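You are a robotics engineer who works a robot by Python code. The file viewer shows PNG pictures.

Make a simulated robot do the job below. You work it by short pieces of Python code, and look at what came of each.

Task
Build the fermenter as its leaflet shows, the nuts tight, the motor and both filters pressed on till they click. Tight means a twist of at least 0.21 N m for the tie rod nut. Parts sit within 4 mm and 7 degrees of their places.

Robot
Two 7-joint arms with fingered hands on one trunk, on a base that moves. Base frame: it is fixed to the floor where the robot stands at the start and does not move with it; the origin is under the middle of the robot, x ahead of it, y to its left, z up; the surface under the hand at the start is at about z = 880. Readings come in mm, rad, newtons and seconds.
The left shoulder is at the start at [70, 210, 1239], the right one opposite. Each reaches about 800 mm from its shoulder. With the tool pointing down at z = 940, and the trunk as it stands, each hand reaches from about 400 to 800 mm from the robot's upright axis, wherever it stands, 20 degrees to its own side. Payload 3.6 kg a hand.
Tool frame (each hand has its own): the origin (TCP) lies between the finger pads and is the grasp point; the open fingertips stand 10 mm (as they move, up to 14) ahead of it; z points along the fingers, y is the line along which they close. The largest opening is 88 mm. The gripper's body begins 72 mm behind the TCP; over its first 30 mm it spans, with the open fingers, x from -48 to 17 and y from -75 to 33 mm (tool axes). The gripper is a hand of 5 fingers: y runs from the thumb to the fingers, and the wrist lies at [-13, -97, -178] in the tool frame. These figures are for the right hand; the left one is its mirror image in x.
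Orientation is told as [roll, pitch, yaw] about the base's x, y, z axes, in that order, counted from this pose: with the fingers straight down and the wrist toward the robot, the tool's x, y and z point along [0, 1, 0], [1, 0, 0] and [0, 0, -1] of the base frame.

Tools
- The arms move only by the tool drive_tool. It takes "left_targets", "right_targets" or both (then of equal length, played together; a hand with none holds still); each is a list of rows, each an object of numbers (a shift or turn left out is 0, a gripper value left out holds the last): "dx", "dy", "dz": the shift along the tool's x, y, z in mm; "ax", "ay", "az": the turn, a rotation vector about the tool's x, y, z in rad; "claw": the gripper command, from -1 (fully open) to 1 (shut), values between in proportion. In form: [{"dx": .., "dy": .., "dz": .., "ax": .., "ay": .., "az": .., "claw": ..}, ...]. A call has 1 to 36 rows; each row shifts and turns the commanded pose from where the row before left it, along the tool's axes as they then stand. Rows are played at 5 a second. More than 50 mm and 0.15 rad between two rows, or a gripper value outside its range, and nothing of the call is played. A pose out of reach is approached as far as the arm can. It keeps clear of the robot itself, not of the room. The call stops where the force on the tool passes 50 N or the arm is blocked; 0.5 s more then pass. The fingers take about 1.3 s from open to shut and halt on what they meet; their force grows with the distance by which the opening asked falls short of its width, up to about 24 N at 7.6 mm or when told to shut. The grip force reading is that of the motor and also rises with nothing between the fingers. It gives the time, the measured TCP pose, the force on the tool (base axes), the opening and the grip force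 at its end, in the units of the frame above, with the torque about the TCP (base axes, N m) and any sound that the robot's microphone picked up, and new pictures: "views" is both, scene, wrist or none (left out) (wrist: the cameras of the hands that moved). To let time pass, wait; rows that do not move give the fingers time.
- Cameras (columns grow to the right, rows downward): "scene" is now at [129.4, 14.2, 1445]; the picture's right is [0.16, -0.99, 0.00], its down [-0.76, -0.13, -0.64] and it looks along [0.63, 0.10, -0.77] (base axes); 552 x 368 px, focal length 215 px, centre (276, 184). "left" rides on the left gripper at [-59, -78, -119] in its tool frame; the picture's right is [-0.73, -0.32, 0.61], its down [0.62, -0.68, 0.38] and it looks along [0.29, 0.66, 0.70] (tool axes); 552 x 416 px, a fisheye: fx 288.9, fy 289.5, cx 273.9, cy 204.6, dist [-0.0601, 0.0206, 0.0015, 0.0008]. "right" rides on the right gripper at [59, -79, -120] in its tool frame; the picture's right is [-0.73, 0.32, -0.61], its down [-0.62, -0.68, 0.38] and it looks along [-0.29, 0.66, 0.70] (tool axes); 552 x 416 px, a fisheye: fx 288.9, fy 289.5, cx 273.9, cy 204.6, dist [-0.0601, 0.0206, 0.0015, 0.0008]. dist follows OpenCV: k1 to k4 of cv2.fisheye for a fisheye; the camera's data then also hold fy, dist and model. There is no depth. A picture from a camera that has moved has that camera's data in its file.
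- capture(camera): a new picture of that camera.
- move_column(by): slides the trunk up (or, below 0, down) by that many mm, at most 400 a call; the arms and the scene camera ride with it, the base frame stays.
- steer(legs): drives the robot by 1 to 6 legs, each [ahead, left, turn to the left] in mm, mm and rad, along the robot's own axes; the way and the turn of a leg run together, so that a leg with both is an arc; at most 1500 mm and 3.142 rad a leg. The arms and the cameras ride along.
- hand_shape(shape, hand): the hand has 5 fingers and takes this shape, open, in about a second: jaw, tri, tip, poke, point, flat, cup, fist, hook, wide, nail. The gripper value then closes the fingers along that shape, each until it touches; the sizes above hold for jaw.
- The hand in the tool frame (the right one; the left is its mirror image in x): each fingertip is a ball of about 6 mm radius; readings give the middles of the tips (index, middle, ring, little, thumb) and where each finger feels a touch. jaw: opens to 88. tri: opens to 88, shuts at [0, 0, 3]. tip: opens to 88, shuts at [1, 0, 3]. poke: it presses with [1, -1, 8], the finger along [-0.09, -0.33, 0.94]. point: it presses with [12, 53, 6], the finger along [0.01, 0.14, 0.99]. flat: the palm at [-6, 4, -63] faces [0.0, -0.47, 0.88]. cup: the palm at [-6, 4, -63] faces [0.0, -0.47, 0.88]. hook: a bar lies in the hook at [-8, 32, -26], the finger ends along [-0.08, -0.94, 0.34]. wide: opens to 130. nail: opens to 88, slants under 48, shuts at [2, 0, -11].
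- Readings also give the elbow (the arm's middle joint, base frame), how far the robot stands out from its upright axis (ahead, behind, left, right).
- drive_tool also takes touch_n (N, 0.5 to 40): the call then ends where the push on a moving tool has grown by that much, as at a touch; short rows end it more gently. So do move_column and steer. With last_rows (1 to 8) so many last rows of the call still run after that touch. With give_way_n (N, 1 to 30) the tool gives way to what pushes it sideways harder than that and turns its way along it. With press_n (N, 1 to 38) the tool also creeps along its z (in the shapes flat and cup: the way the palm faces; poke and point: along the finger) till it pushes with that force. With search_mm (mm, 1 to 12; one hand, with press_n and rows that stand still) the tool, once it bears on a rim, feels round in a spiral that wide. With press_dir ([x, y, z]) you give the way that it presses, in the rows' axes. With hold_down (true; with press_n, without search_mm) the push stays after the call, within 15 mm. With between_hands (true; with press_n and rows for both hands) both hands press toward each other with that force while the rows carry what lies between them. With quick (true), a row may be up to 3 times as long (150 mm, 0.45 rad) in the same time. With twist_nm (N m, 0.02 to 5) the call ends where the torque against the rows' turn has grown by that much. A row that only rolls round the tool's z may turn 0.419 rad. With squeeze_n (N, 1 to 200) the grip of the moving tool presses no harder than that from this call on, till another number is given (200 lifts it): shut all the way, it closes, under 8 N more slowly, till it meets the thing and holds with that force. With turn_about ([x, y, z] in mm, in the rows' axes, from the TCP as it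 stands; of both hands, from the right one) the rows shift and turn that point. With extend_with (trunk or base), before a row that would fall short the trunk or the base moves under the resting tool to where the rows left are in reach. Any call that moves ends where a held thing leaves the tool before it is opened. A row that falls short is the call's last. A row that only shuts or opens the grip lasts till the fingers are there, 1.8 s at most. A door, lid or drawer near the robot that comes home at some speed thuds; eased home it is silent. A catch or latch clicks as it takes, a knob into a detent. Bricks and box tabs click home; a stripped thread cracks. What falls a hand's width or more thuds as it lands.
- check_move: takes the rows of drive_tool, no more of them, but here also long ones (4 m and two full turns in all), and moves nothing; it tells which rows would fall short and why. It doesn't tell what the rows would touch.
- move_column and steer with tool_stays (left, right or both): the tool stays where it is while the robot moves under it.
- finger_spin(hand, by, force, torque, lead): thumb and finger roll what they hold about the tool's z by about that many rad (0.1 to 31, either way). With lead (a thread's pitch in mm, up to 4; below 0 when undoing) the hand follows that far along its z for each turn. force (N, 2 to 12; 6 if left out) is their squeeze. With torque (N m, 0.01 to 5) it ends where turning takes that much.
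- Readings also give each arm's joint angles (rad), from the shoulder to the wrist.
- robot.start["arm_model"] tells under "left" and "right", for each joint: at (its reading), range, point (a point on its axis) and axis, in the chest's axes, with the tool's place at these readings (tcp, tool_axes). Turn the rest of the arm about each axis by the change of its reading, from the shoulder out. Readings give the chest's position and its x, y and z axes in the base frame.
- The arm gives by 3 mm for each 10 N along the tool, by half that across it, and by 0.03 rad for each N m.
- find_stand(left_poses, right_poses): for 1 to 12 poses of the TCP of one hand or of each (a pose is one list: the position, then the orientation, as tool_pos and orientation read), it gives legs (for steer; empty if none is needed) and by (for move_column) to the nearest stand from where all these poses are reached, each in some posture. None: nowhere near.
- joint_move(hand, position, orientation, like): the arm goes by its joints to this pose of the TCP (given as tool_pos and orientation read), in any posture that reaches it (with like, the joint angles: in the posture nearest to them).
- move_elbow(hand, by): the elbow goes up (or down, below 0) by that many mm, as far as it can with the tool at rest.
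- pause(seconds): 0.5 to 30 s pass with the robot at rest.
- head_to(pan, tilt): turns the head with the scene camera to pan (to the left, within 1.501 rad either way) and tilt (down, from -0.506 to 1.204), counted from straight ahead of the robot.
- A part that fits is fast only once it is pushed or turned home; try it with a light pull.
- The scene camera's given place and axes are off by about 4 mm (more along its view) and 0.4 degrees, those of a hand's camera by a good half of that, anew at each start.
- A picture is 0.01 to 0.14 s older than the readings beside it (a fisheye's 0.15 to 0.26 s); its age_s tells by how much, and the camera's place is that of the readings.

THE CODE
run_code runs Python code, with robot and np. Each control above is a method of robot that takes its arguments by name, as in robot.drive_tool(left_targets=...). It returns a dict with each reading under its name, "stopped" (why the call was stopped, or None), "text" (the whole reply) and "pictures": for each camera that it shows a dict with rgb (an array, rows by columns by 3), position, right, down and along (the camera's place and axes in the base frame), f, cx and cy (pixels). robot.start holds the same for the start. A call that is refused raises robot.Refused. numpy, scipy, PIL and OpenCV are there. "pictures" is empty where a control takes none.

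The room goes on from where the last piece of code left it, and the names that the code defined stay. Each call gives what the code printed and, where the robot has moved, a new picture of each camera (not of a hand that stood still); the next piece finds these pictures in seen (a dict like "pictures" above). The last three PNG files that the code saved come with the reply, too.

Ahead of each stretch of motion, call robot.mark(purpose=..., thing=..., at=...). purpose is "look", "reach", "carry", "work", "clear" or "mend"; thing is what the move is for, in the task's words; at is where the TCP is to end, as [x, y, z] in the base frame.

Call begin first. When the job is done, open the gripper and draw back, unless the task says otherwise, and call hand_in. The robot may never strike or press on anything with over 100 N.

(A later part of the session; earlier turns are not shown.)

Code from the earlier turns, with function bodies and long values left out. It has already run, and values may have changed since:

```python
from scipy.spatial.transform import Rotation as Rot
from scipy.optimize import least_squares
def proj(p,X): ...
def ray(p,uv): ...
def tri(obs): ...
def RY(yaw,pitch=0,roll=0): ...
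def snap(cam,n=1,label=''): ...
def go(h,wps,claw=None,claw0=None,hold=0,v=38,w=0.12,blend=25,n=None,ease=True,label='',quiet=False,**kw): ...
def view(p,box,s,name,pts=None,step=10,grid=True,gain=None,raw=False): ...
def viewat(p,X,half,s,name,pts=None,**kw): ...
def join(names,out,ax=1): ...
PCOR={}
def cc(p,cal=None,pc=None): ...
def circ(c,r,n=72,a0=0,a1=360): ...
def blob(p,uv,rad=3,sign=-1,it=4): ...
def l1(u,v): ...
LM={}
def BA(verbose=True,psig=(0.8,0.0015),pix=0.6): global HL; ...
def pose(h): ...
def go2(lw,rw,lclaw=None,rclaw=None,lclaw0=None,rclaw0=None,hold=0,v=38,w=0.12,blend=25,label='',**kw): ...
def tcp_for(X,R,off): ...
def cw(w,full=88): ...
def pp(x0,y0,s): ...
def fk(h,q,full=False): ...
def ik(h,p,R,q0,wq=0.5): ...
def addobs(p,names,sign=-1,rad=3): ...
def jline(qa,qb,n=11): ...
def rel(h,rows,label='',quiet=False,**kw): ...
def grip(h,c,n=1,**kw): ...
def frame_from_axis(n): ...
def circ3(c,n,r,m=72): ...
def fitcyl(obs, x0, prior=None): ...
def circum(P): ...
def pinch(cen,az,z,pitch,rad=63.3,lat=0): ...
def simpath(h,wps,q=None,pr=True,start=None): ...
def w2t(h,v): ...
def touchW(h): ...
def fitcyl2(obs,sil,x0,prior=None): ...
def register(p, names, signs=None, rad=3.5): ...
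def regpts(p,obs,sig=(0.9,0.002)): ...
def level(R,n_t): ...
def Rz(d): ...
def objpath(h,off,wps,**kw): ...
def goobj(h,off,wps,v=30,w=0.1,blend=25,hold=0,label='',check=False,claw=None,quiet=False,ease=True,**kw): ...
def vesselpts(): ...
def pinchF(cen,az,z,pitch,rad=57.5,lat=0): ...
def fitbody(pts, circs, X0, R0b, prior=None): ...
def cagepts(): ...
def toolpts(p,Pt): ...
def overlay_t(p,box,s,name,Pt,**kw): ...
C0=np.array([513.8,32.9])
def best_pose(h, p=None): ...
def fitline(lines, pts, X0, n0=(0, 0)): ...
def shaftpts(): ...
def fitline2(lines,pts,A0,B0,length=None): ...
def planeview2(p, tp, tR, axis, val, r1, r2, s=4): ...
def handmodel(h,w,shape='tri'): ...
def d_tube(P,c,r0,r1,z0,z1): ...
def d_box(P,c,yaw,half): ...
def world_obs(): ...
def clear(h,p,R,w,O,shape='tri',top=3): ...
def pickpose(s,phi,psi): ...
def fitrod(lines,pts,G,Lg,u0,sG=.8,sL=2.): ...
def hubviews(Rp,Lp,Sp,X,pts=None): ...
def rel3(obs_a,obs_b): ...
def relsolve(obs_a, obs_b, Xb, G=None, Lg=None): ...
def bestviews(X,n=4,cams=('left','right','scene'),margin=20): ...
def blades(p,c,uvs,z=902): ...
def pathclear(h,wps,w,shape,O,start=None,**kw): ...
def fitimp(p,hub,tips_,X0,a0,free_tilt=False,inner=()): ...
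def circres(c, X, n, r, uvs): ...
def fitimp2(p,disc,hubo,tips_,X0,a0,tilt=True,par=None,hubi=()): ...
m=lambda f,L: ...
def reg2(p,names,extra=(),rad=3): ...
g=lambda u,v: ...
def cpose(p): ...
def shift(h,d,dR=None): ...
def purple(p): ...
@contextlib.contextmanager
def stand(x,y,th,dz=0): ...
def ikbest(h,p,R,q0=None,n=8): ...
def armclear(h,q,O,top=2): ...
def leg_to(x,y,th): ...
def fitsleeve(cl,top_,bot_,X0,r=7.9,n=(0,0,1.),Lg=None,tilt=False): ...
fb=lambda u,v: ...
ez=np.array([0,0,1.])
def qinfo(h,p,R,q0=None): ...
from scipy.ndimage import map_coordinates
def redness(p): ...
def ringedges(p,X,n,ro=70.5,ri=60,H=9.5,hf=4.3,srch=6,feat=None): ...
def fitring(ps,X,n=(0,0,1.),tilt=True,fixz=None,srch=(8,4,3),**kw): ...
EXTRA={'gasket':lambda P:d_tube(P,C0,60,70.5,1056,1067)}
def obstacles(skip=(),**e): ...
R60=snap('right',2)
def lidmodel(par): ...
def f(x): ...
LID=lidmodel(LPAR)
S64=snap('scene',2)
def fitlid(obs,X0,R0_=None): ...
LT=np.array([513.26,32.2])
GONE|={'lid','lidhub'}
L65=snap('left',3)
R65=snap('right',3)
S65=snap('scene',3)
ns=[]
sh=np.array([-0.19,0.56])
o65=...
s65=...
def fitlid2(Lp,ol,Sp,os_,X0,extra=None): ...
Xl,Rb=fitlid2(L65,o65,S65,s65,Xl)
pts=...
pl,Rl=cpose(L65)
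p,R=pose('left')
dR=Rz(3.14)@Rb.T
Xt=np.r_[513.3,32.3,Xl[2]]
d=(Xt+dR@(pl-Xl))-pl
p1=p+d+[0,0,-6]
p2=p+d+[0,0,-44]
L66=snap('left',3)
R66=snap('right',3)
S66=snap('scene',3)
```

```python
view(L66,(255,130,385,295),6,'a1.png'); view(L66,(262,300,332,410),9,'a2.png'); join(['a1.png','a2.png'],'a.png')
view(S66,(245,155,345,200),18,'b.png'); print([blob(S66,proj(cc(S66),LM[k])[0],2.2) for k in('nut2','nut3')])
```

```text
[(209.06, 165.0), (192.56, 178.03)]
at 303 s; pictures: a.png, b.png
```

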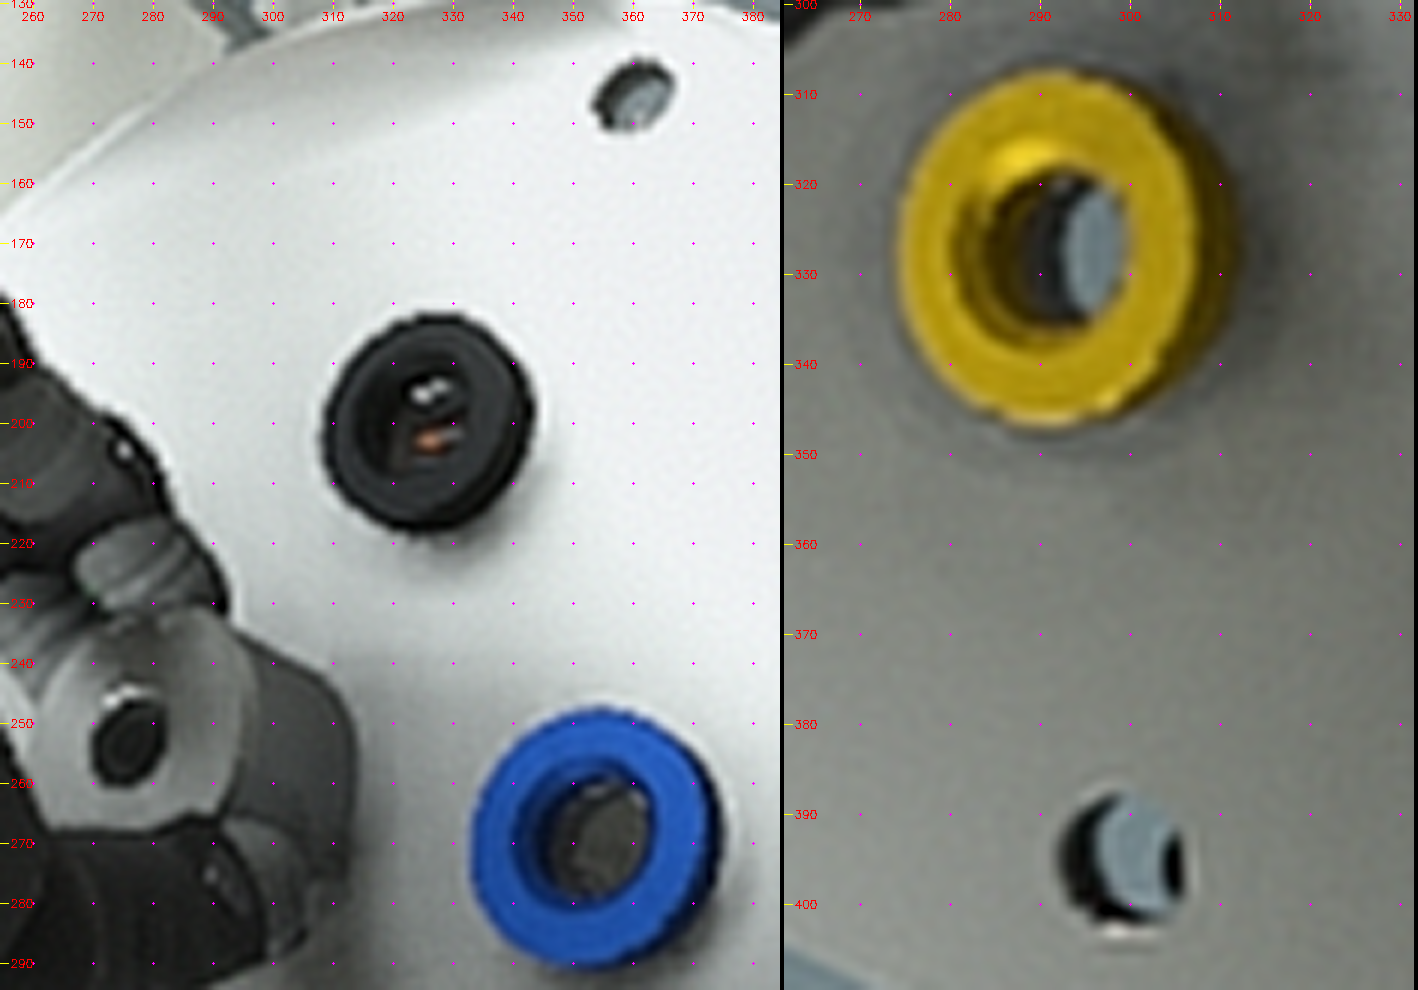

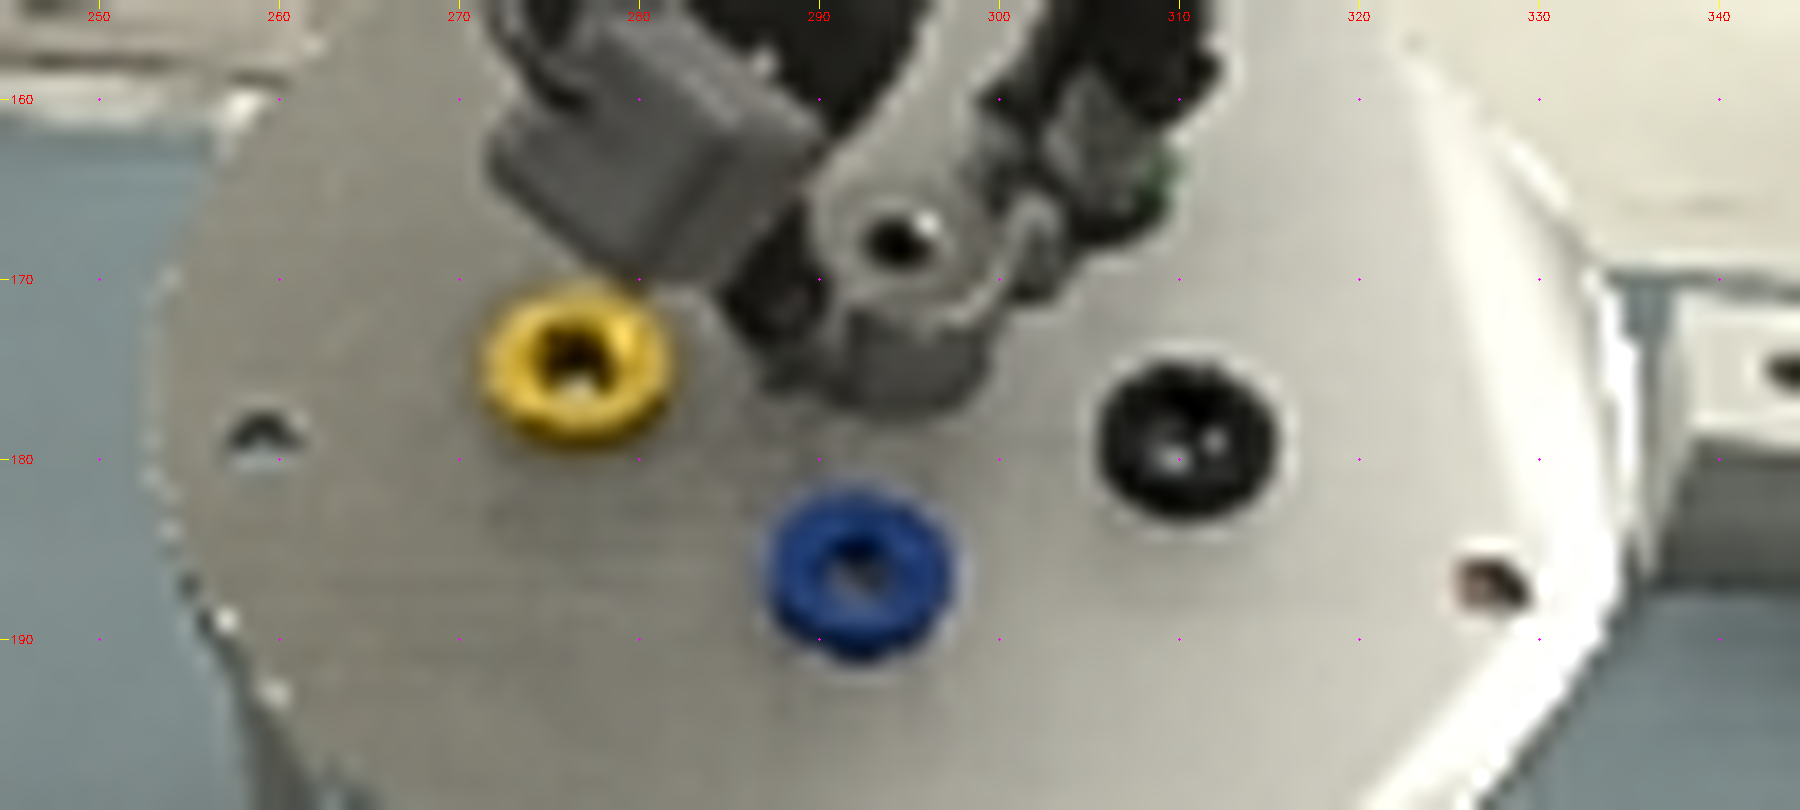

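```python
def regS(S):
    b=np.mean([np.array(blob(S,proj(cc(S),LM[k])[0],2.2))-np.array(u) for k,u in (('nut2',(209.37,164.61)),('nut3',(192.86,177.56)))],0)
    reg2(S,['nut2','nut3'],[('rod left top',np.array((259.2,181))+b),('rod far top',np.array((296,151.8))+b),('rod right top',np.array((327.3,187.7))+b)],rad=2.2)
regS(S66)
o66=dict(hub=(275.9,252.7),right=(360.1,145.3),left=(299.3,395.1),black=(323.4,198.3),blue=(351.8,268.5),yellow=(290.5,326.8))
s66=dict(left=(259.1,179),right=(327.4,187),yellow=(276.5,174.5),blue=(292.3,186),black=(310.5,178.5),hub=(294.5,167.8))
_=fitlid([(L66,o66)],Xl); Xl,Rb=fitlid2(L66,o66,S66,s66,Xl)
for k in('far','left','right'): print(k,(Xl+Rb@(LID[k]-[0,0,8])-LM[f'rod {k} top']).round(1))
pts=np.vstack([circ(LM['rod left top'],4,24),circ(Xl+Rb@(LID['left']-[0,0,8]),4.6,12)])
view(L66,(285,380,320,410),26,'a.png',circ(LM['rod left top'],4,24),step=5)
```

```text
reg scene [-0.33  0.6   0.21] [-0.06 -0.03  0.07] res [-0.1 -0.1  0.2 -0.1 -0.1  0.1  0.2  0.2 -0.3  0.1]
lid [ 513.1   30.3 1102.2] normal [-0.19 -0.04] ang 2.07 res [ 0.3  0.1 -0.1 -0.1  0.1  0.1 -0.   0.   0.   0.  -0.3 -0.2]
lid [ 511.9   31.  1101.8] normal [-0.27 -0.13] ang 2.06 cam [ 0.8  0.8 -0.6] rms 0.64
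far [-1.3 -2.7  0.7]
left [ 0.2 -1.1  0.3]
right [-2.7 -0.1 -0.1]
at 303 s; pictures: a.png
```

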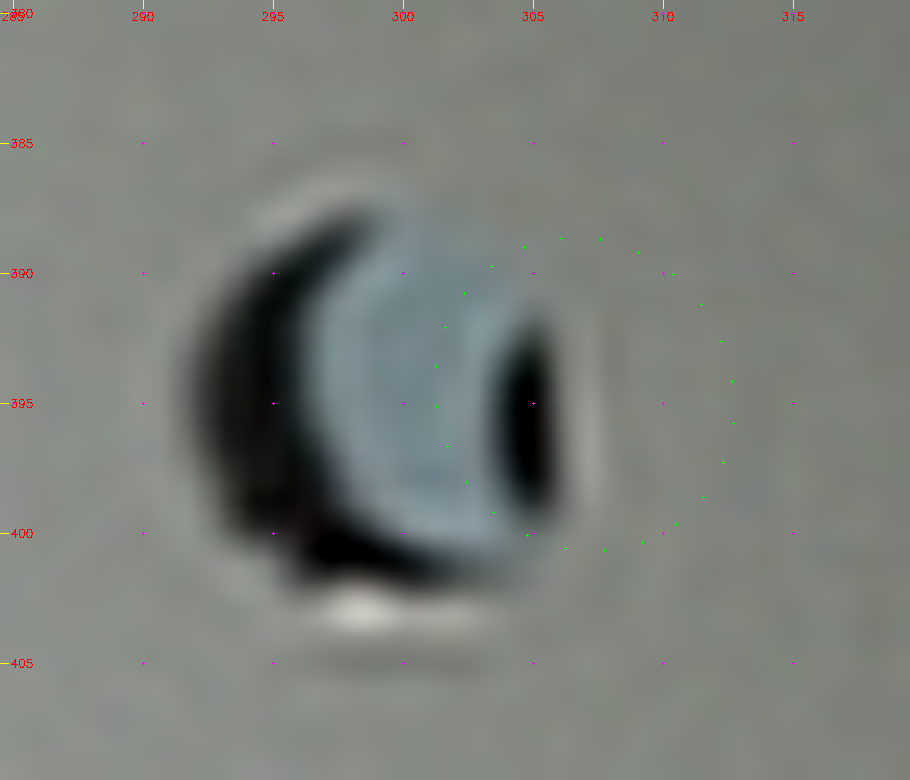

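```python
p,R=pose('left'); dR=Rz(0.8)
p1=p+[0.6,1.6,0.8]; p2=p1+[0,0,-33]
r=go('left',[(p1,dR@R),(p2,dR@R)],v=1.8,w=.01,blend=.3,touch_n=4,ease=False)
L67=snap('left',3); R67=snap('right',3); S67=snap('scene',3)
view(L67,(255,130,385,295),6,'a1.png'); view(L67,(262,300,332,410),9,'a2.png'); join(['a1.png','a2.png'],'a.png')
view(S67,(245,155,345,200),18,'b.png')
```

```text
left pos [512.9, 31.6, 1091.0] ori [  2.3  -0.8 -43.3] F [-1.8, 1.4, -5.0] T [-0.02, 0.03, 0.05] w 17.2 gf 24.2
t 307.8 stopped: stopped in row 20 (left hand): the force on the tool changed by as much as was asked; the commanded pose now lies on the row's line, as far along as the tool got ["left joints allow a turn about the tool's z of: [1.92, -2.269]", "stopped in row 20 (left hand): the force on the tool changed by as much as was asked; the commanded pose now lies on the row's line, as far along as the tool got"]
at 308 s; pictures: scene, left, a.png, b.png
```

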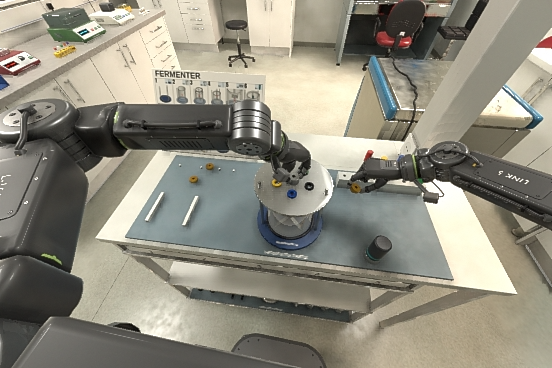

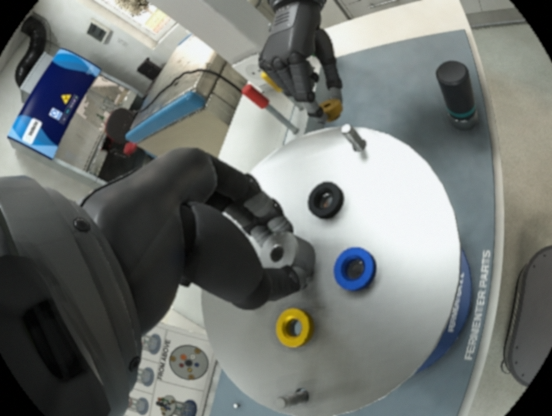

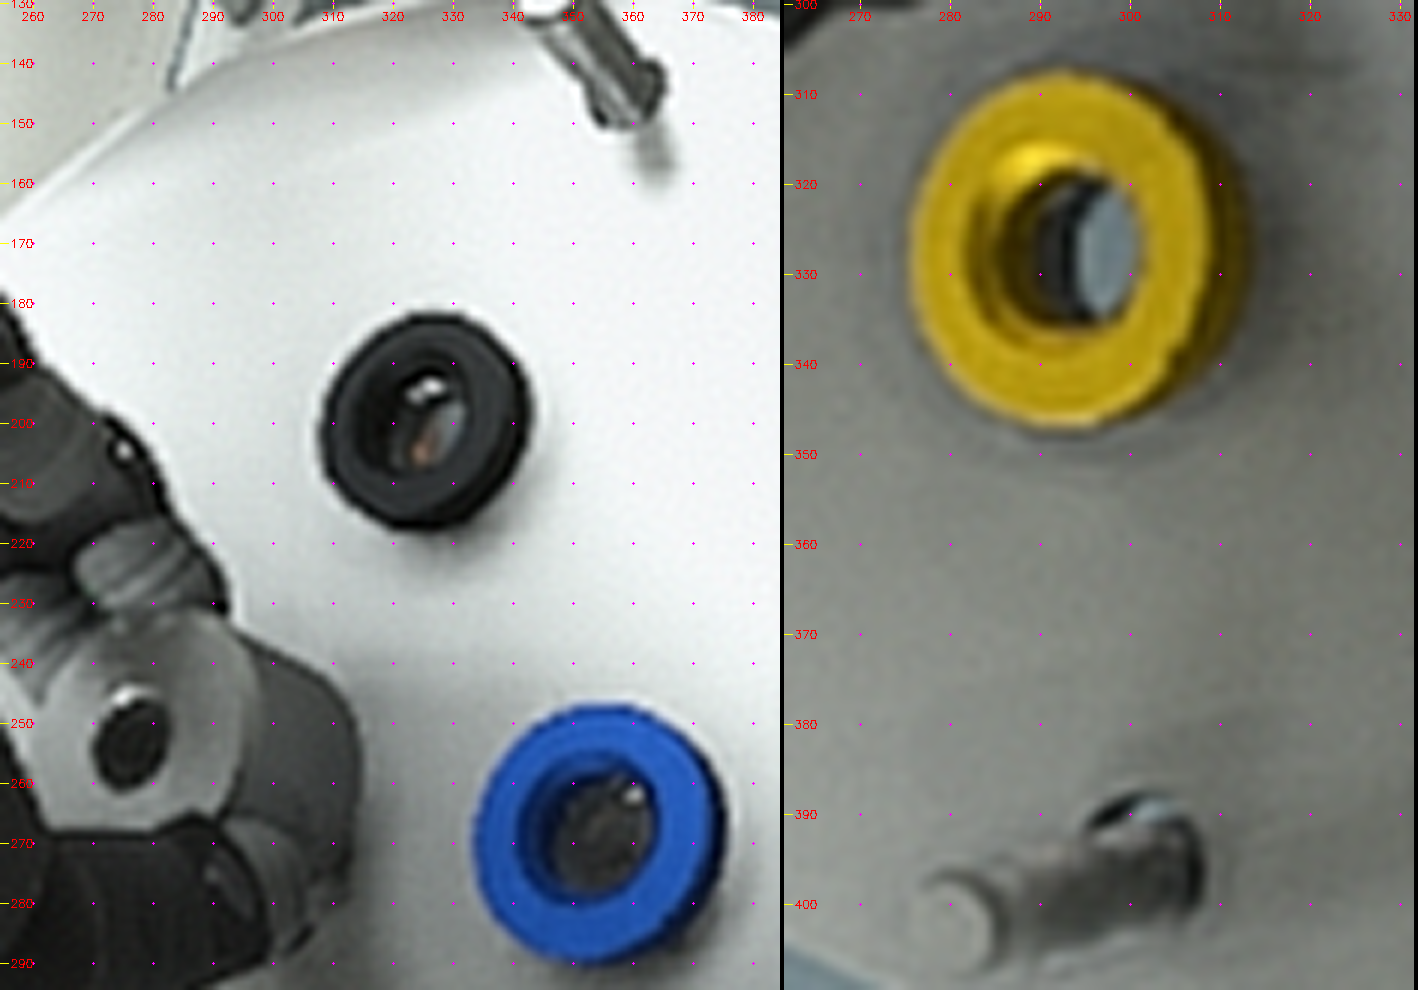

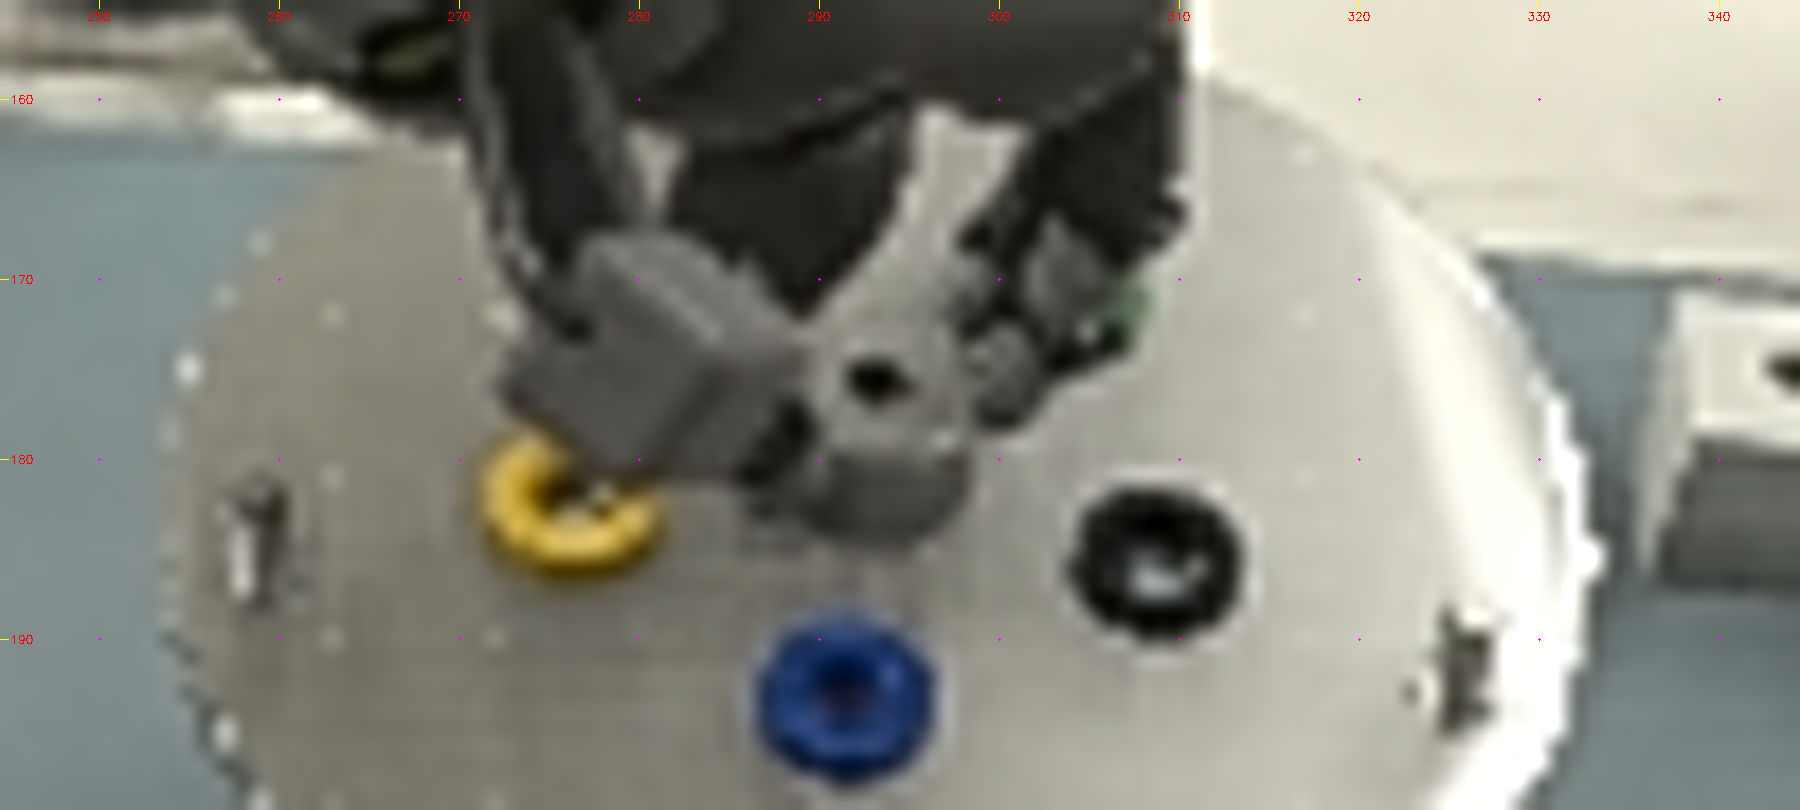

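```python
r=go('left',[shift('left',[0,0,-3])],v=1.5,ease=False,hold=2); print(r.get('left_mean force'))
R68=snap('right',3); view(R68,(170,0,370,170),7,'a.png')
```

```text
left pos [512.3, 31.6, 1090.7] ori [  2.5  -0.9 -43.3] F [1.3, 1.7, 0.5] T [0.0, 0.0, 0.06] w 17.5 gf 24.4
t 308.6 stopped: None ["left joints allow a turn about the tool's z of: [1.92, -2.269]"]
[0.86, 1.1, -0.57]
at 309 s; pictures: scene, a.png
```

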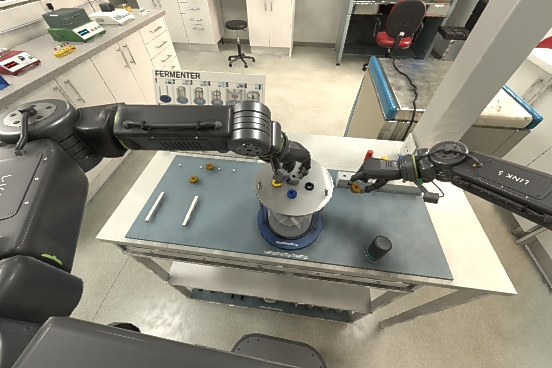

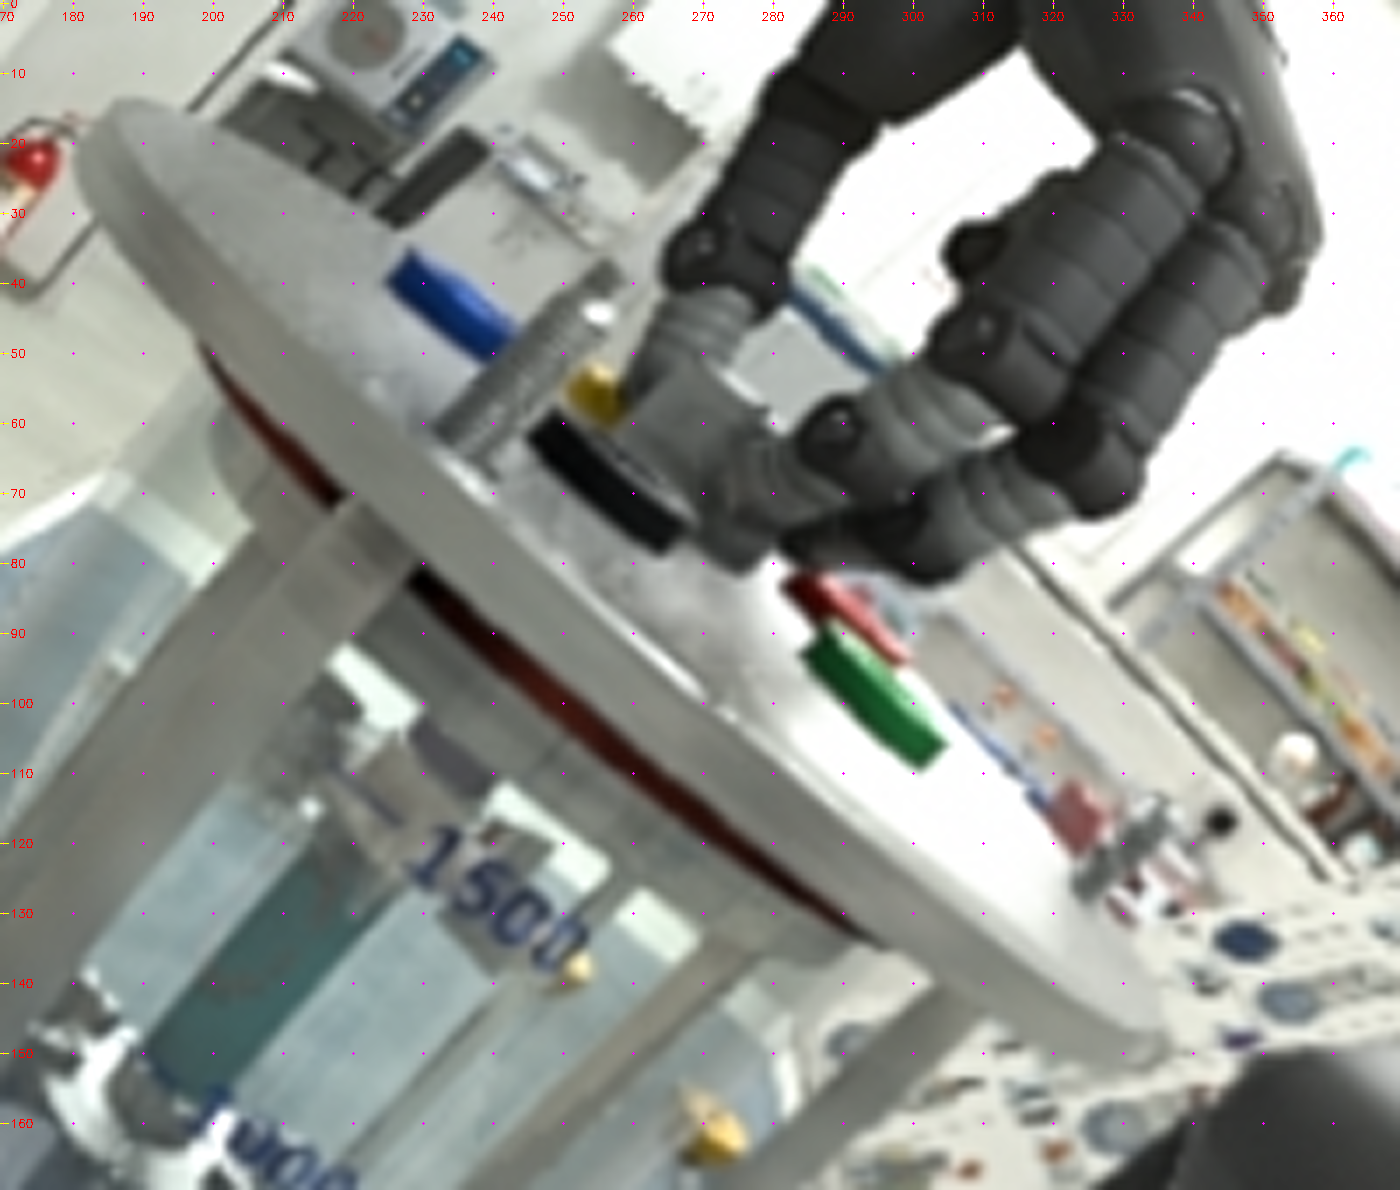

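```python
view(R60,(215,0,325,85),9,'a1.png'); view(R68,(226,225,306,305),9,'a2.png'); join(['a1.png','a2.png'],'a.png')
# thread pitch along the far rod
reg2(R60,['nut1','orange'],[],rad=5)
c=cc(R60); zs=np.arange(1064,1090,0.1); A=LM['rod far top']; toc=c['position']-A; toc[2]=0; toc/=np.linalg.norm(toc)
U=proj(c,np.array([[A[0],A[1],z] for z in zs])+toc*3.5); g=map_coordinates(R60['f32'].mean(2),[U[:,1],U[:,0]],order=3); g=g-np.convolve(g,np.ones(31)/31,'same'); g=g[20:-20]
fr_=np.linspace(.3,1.5,200); amp=[abs((g*np.exp(2j*np.pi*f_*zs[20:-20])).sum()) for f_ in fr_]; print('pitch',1/fr_[np.argmax(amp)])
for yaw in (60,80,100,120):
    print(yaw,qinfo('right',np.array([489.4,-47.7,1091]),RY(yaw))[1],qinfo('right',np.array([596,37,1091]),RY(yaw))[1])
for yaw in (-80,-60,-40,-20,0):
    print(yaw,qinfo('left',np.array([480,108.7,1091]),RY(yaw))[1],qinfo('left',np.array([596,37,1091]),RY(yaw))[1])
```

```text
reg right [ 1.44 -0.84  0.13] [ 0.14  0.   -0.09] res [-0.2 -0.8  0.3  0.4]
pitch 1.258697027197976
60 [ 2.37  0.44 -2.57  2.07 -0.89  0.19  3.  ] err 3.4 margin 0.00 j3 [ 2.18  0.12 -2.5   1.53 -0.36  0.32  2.61] err 0.0 margin 0.07 j3
80 [ 2.23  0.57 -2.4   1.98 -0.71  0.42  2.46] err 0.0 margin 0.16 j3 [ 1.89  0.3  -2.08  1.37 -0.75  0.7   2.44] err 0.0 margin 0.48 j3
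100 [ 1.88  0.69 -1.97  1.84 -0.89  0.85  2.25] err 0.0 margin 0.57 j6 [ 1.75  0.26 -1.9   1.15 -0.72  1.02  2.04] err 0.0 margin 0.39 j6
120 [ 1.79  0.61 -1.86  1.68 -0.8   1.11  1.89] err 0.0 margin 0.30 j6 [ 1.68  0.12 -1.83  0.87 -0.68  1.35  1.67] err 0.0 margin 0.07 j6
-80 [ 1.39  0.93 -1.36  2.01  1.74 -1.07 -0.4 ] err 0.0 margin 0.34 j6 [ 1.38  0.49 -1.27  1.42  1.7  -1.19 -0.57] err 0.0 margin 0.22 j6
-60 [ 1.52  0.98 -1.51  2.15  1.48 -0.95  0.12] err 0.0 margin 0.37 j4 [ 1.47  0.57 -1.43  1.59  1.52 -1.01 -0.06] err 0.0 margin 0.40 j6
-40 [ 1.57  0.97 -1.57  2.26  1.18 -1.03  0.67] err 0.0 margin 0.26 j4 [ 1.55  0.58 -1.55  1.72  1.26 -1.    0.5 ] err 0.0 margin 0.41 j6
-20 [ 1.56  0.9  -1.57  2.32  0.99 -1.27  1.14] err 0.0 margin 0.15 j6 [ 1.57  0.53 -1.57  1.78  1.05 -1.17  0.98] err 0.0 margin 0.24 j6
0 [ 1.77  0.77 -1.79  2.33  0.97 -1.41  1.62] err 0.0 margin 0.00 j6 [ 1.58  0.45 -1.58  1.77  0.95 -1.4   1.36] err 0.0 margin 0.01 j6
at 309 s; pictures: a.png
```

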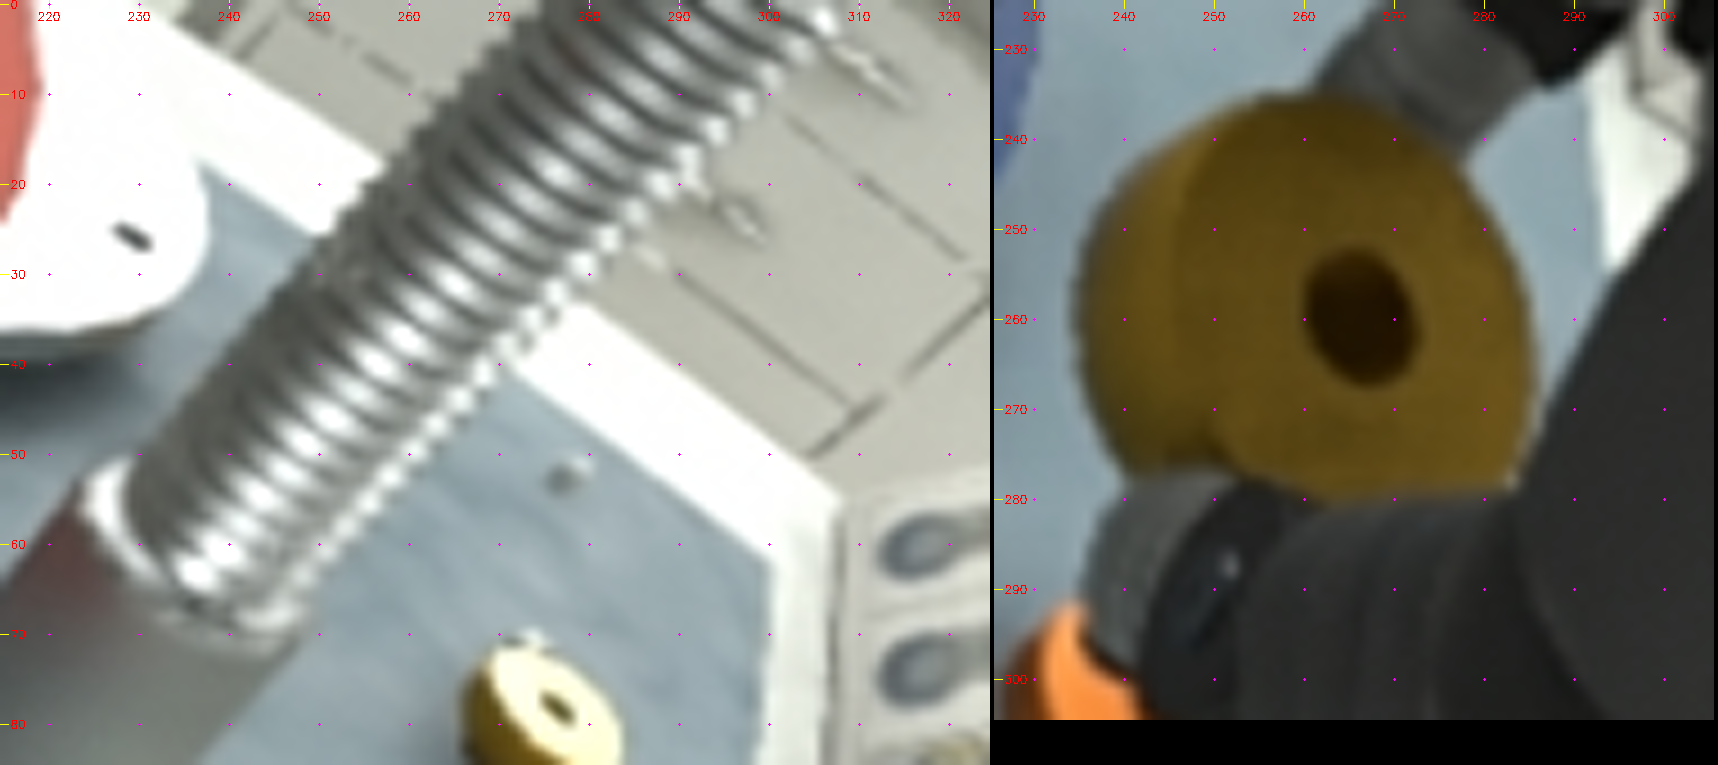

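```python
EXTRA['lid']=lambda P:d_tube(P,LT,0,98,1066,1075); EXTRA['lidhub']=lambda P:d_tube(P,LT,0,14,1066,1095); EXTRA['ports']=lambda P:d_tube(P,LT,29,52,1066,1081)
GONE-={'lid','lidhub'}
p,R=pose('left')
robot.mark(purpose='clear',thing='lid',at=[520,200,1140])
r=rel('left',[dict(claw=cw(38))])
r=go('left',[(p+[0,0,45],R),(np.array([525,200,1140.]),RY(-60,-8,0))],v=32,blend=14)
pr,Rr=cpose(R68); cr=cc(R68); o_=Rr.T@(cr['position']-pr); dt=Rr.T@ray(cr,(266.4,259.8))
for zt in (-3,-1.5,0): print((o_+dt*(zt-o_[2])/dt[2]).round(1))
NT_t=o_+dt*(-1.5-o_[2])/dt[2]
Rn=RY(105,-1,0); pf=tcp_for(LM['rod right top']+[0,0,19+7],Rn,NT_t)+[0.4,0.8,-1.5]
p,R=pose('right'); wps=[(np.array([545,-125,1120.]),RY(95,-8,0)),(pf+[5,-8,14],Rn),(pf,Rn)]
pathclear('right',wps,29,'tip',obstacles(),blend=18)
robot.mark(purpose='carry',thing='first tie rod nut',at=pf.tolist())
r=go('right',wps,v=28,blend=18,hold=1)
R69=snap('right',3); L69=snap('left',3); S69=snap('scene',3)
X=LM['rod right top']; pr,Rr=cpose(R69); pts=np.array([X,X-[0,0,19],pr+Rr@NT_t,pr+Rr@NT_t-[0,0,19]])
view(R69,(196,225,306,335),6,'a1.png',pts); viewat(L69,X+[0,0,8],30,11,'a2.png',pts); viewat(S69,X+[0,0,8],18,18,'a3.png',pts); join(['a1.png','a2.png','a3.png'],'a.png')
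```

```text
left pos [513.0, 31.2, 1090.3] ori [  2.5  -0.9 -43.3] F [-0.4, 0.7, 0.1] T [0.02, 0.03, 0.03] w 38.6 gf 0.0
t 311.1 stopped: None ["left joints allow a turn about the tool's z of: [1.92, -2.269]"]
left pos [525.6, 200.4, 1138.2] ori [ -0.3  -8.2 -59.9] F [0.0, 0.6, 0.1] T [0.0, 0.0, 0.01] w 38.6 gf 0.1
t 314.1 stopped: None ["left joints allow a turn about the tool's z of: [1.222, -2.793]"]
[ 0.2 -0.2 -3. ]
[-0.5  0.8 -1.5]
[-1.3  1.8 -0. ]
   rod right top (19.6, 27, [489, -48, 1117], [0, -20, 2])
   ports (32.3, 27, [489, -48, 1117], [3, 20, 2])
   lid (33.5, 27, [489, -48, 1117], [0, -20, 2])
   gasket (42.4, 27, [489, -48, 1117], [3, 20, 2])
   glass (72.1, 6, [558, -131, 1068], [5, 31, -6])
right pos [487.9, -46.6, 1116.7] ori [ -0.1  -0.9 105. ] F [-0.9, 0.0, -0.8] T [0.0, -0.02, 0.01] w 22.0 gf 9.4
t 316.4 stopped: None ["right joints allow a turn about the tool's z of: [0.698, -0.873]"]
at 316 s; pictures: scene, right, left, a.png
```

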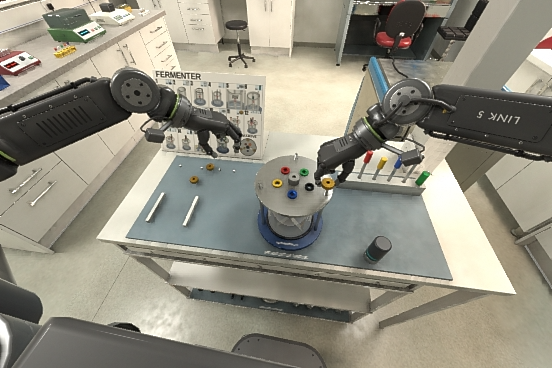

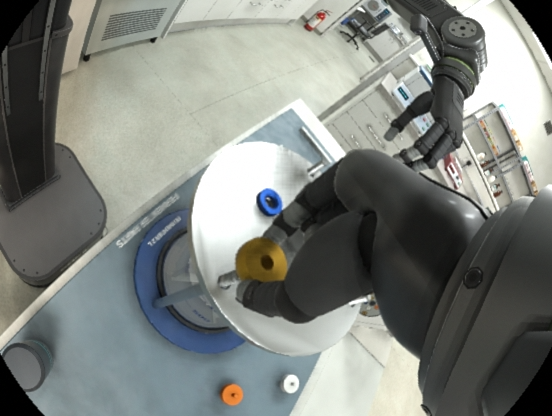

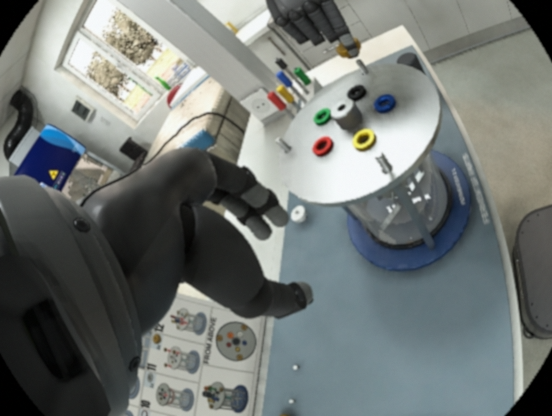

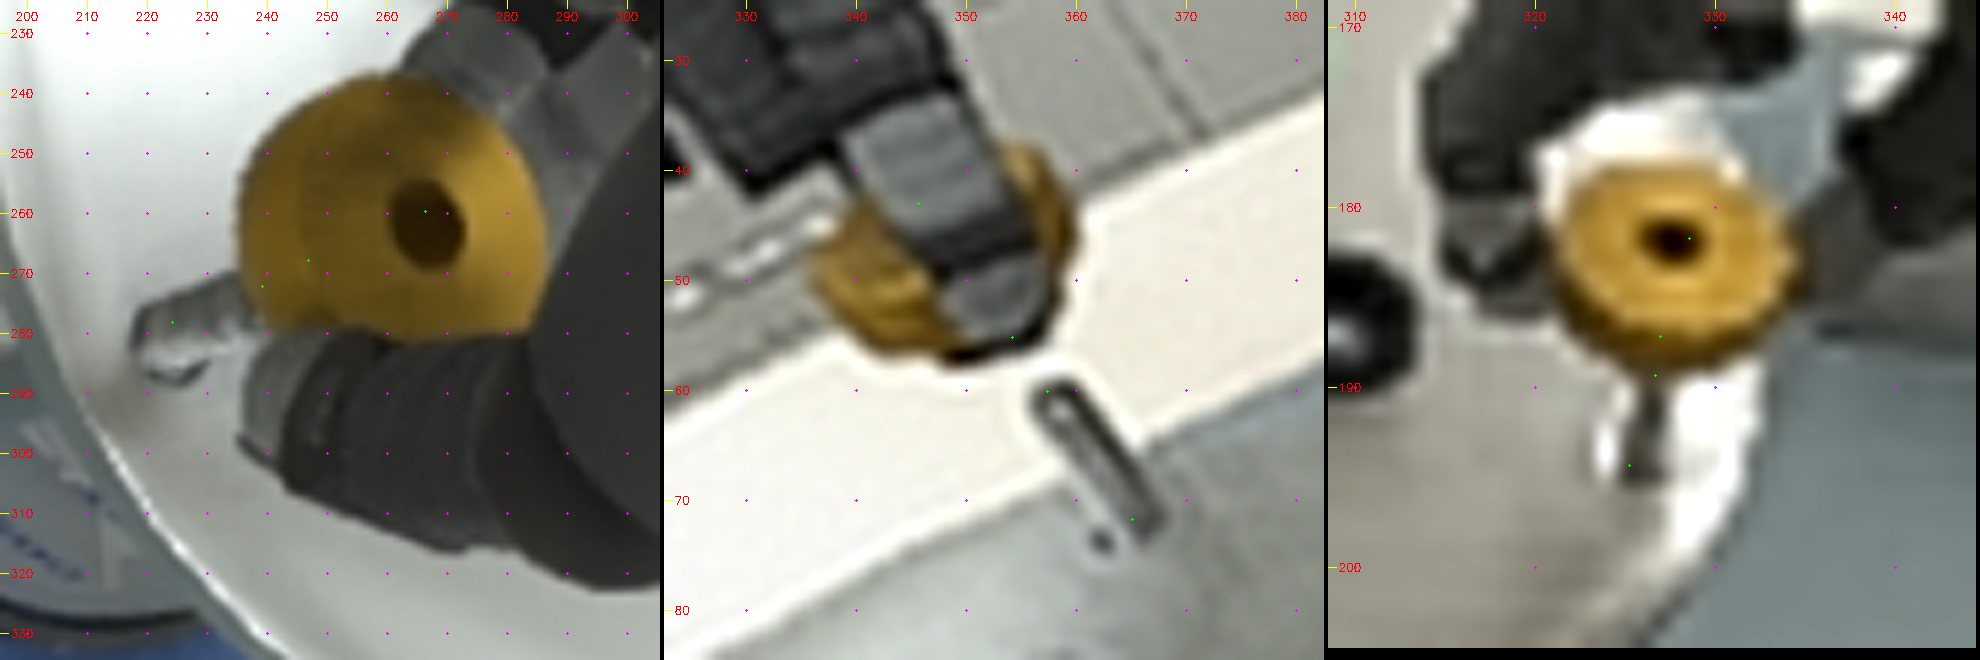

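```python
def rodreg(p,name,top=None,base=None,more=()):
    ex=[]
    if top is not None: ex+= [(LM[f'rod {name} top'],top)]*2
    if base is not None: ex+= [(np.r_[LM[f'rod {name} top'][:2],1074.5],base)]*2
    reg2(p,[],ex+list(more))
def goldmask(p):
    a=p['f32']; return (a[...,0]+a[...,1]-2*a[...,2])/(a.sum(2)+30)
def nutpts(X,n,k=48):
    F=frame_from_axis(n); return np.vstack([X-n*dz+circ([0,0,0],r_,k)@F.T for r_,dz in((13.6,0),(14.6,1),(14.6,10.5),(9.5,19))]+[X[None],(X-19*n)[None]])
rodreg(R69,'right',base=(224,282.3)); rodreg(L69,'right',top=(358.2,60.3),base=(364.7,72.7)); rodreg(S69,'right',base=(324.9,194.2))
Xn,e=tri([(cc(R69),(266.7,261.7)),(cc(S69),(327.6,181.9))]); print(Xn-LM['rod right top'],e)
pts=nutpts(Xn,ez)
view(R69,(216,225,296,305),8,'a1.png',pts); viewat(L69,X+[0,0,16],20,16,'a2.png',pts); viewat(S69,X+[0,0,16],12,26,'a3.png',pts); join(['a1.png','a2.png','a3.png'],'a.png')
```

```text
reg right [ 0.1  -2.37  0.33] [0.08 0.01 0.01] res [ 0.  -0.1  0.  -0.1]
reg left [-0.18 -0.32 -0.1 ] [ 0.04  0.01 -0.04] res [-0.6  0.3 -0.6  0.3  0.6 -0.4  0.6 -0.4]
reg scene [ 0.23  0.13 -0.06] [-0.02  0.04  0.  ] res [0. 0. 0. 0.]
[-1.36  2.37 27.13] [[-0.2, -0.0], [-0.0, -0.1]]
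at 316 s; pictures: a.png
```

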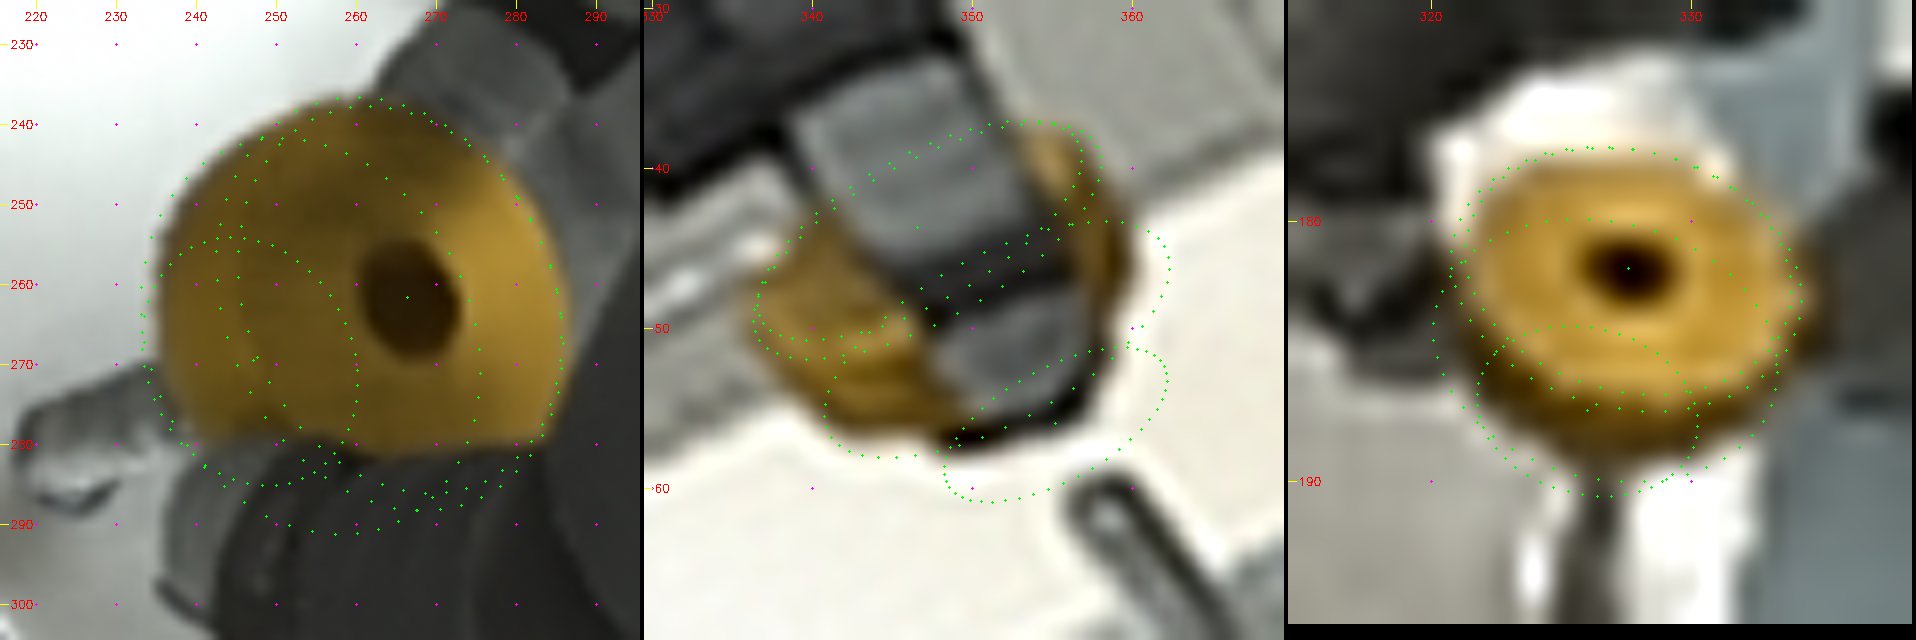

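```python
rodreg(R69,'right',base=(223.8,280.7))
Xn,e=tri([(cc(R69),(266.7,261.7)),(cc(S69),(327.6,181.9))]); d=LM['rod right top']-Xn; print(d,e)
pr,Rr=cpose(R69); print(Rr.T@(Xn-pr))
d=np.array([d[0]-0.4,d[1],0]); p,R=pose('right')
r=go('right',[(p+d+[0,0,-4],R),(p+d+[0,0,-26],R)],v=2.5,blend=1,touch_n=2.5,ease=False)
R70=snap('right',3); L70=snap('left',3); S70=snap('scene',3)
def nutviews(Rp,Lp,Sp,X,h='right',name='a.png'):
    own,oth=(Rp,Lp) if h=='right' else (Lp,Rp)
    view(own,(196,225,306,335) if h=='right' else (236,215,346,325),6,'a1.png'); viewat(oth,X+[0,0,0],26,12,'a2.png',np.array([X,X-[0,0,19]])); viewat(Sp,X,16,20,'a3.png',np.array([X])); join(['a1.png','a2.png','a3.png'],name)
nutviews(R70,L70,S70,X)
```

```text
reg right [ 0.18 -1.34  0.28] [0.07 0.02 0.01] res [ 0.  -0.1  0.  -0.1]
[  0.37  -2.26 -26.17] [[-0.5, -0.1], [-0.0, -0.1]]
[-1.64  0.77 -0.01]
right pos [488.8, -48.1, 1094.6] ori [ -0.2  -1.2 104.8] F [0.4, -0.4, 1.4] T [0.01, -0.01, -0.02] w 24.6 gf 9.2
t 318.8 stopped: None ["right joints allow a turn about the tool's z of: [0.698, -1.047]"]
at 319 s; pictures: scene, right, a.png
```

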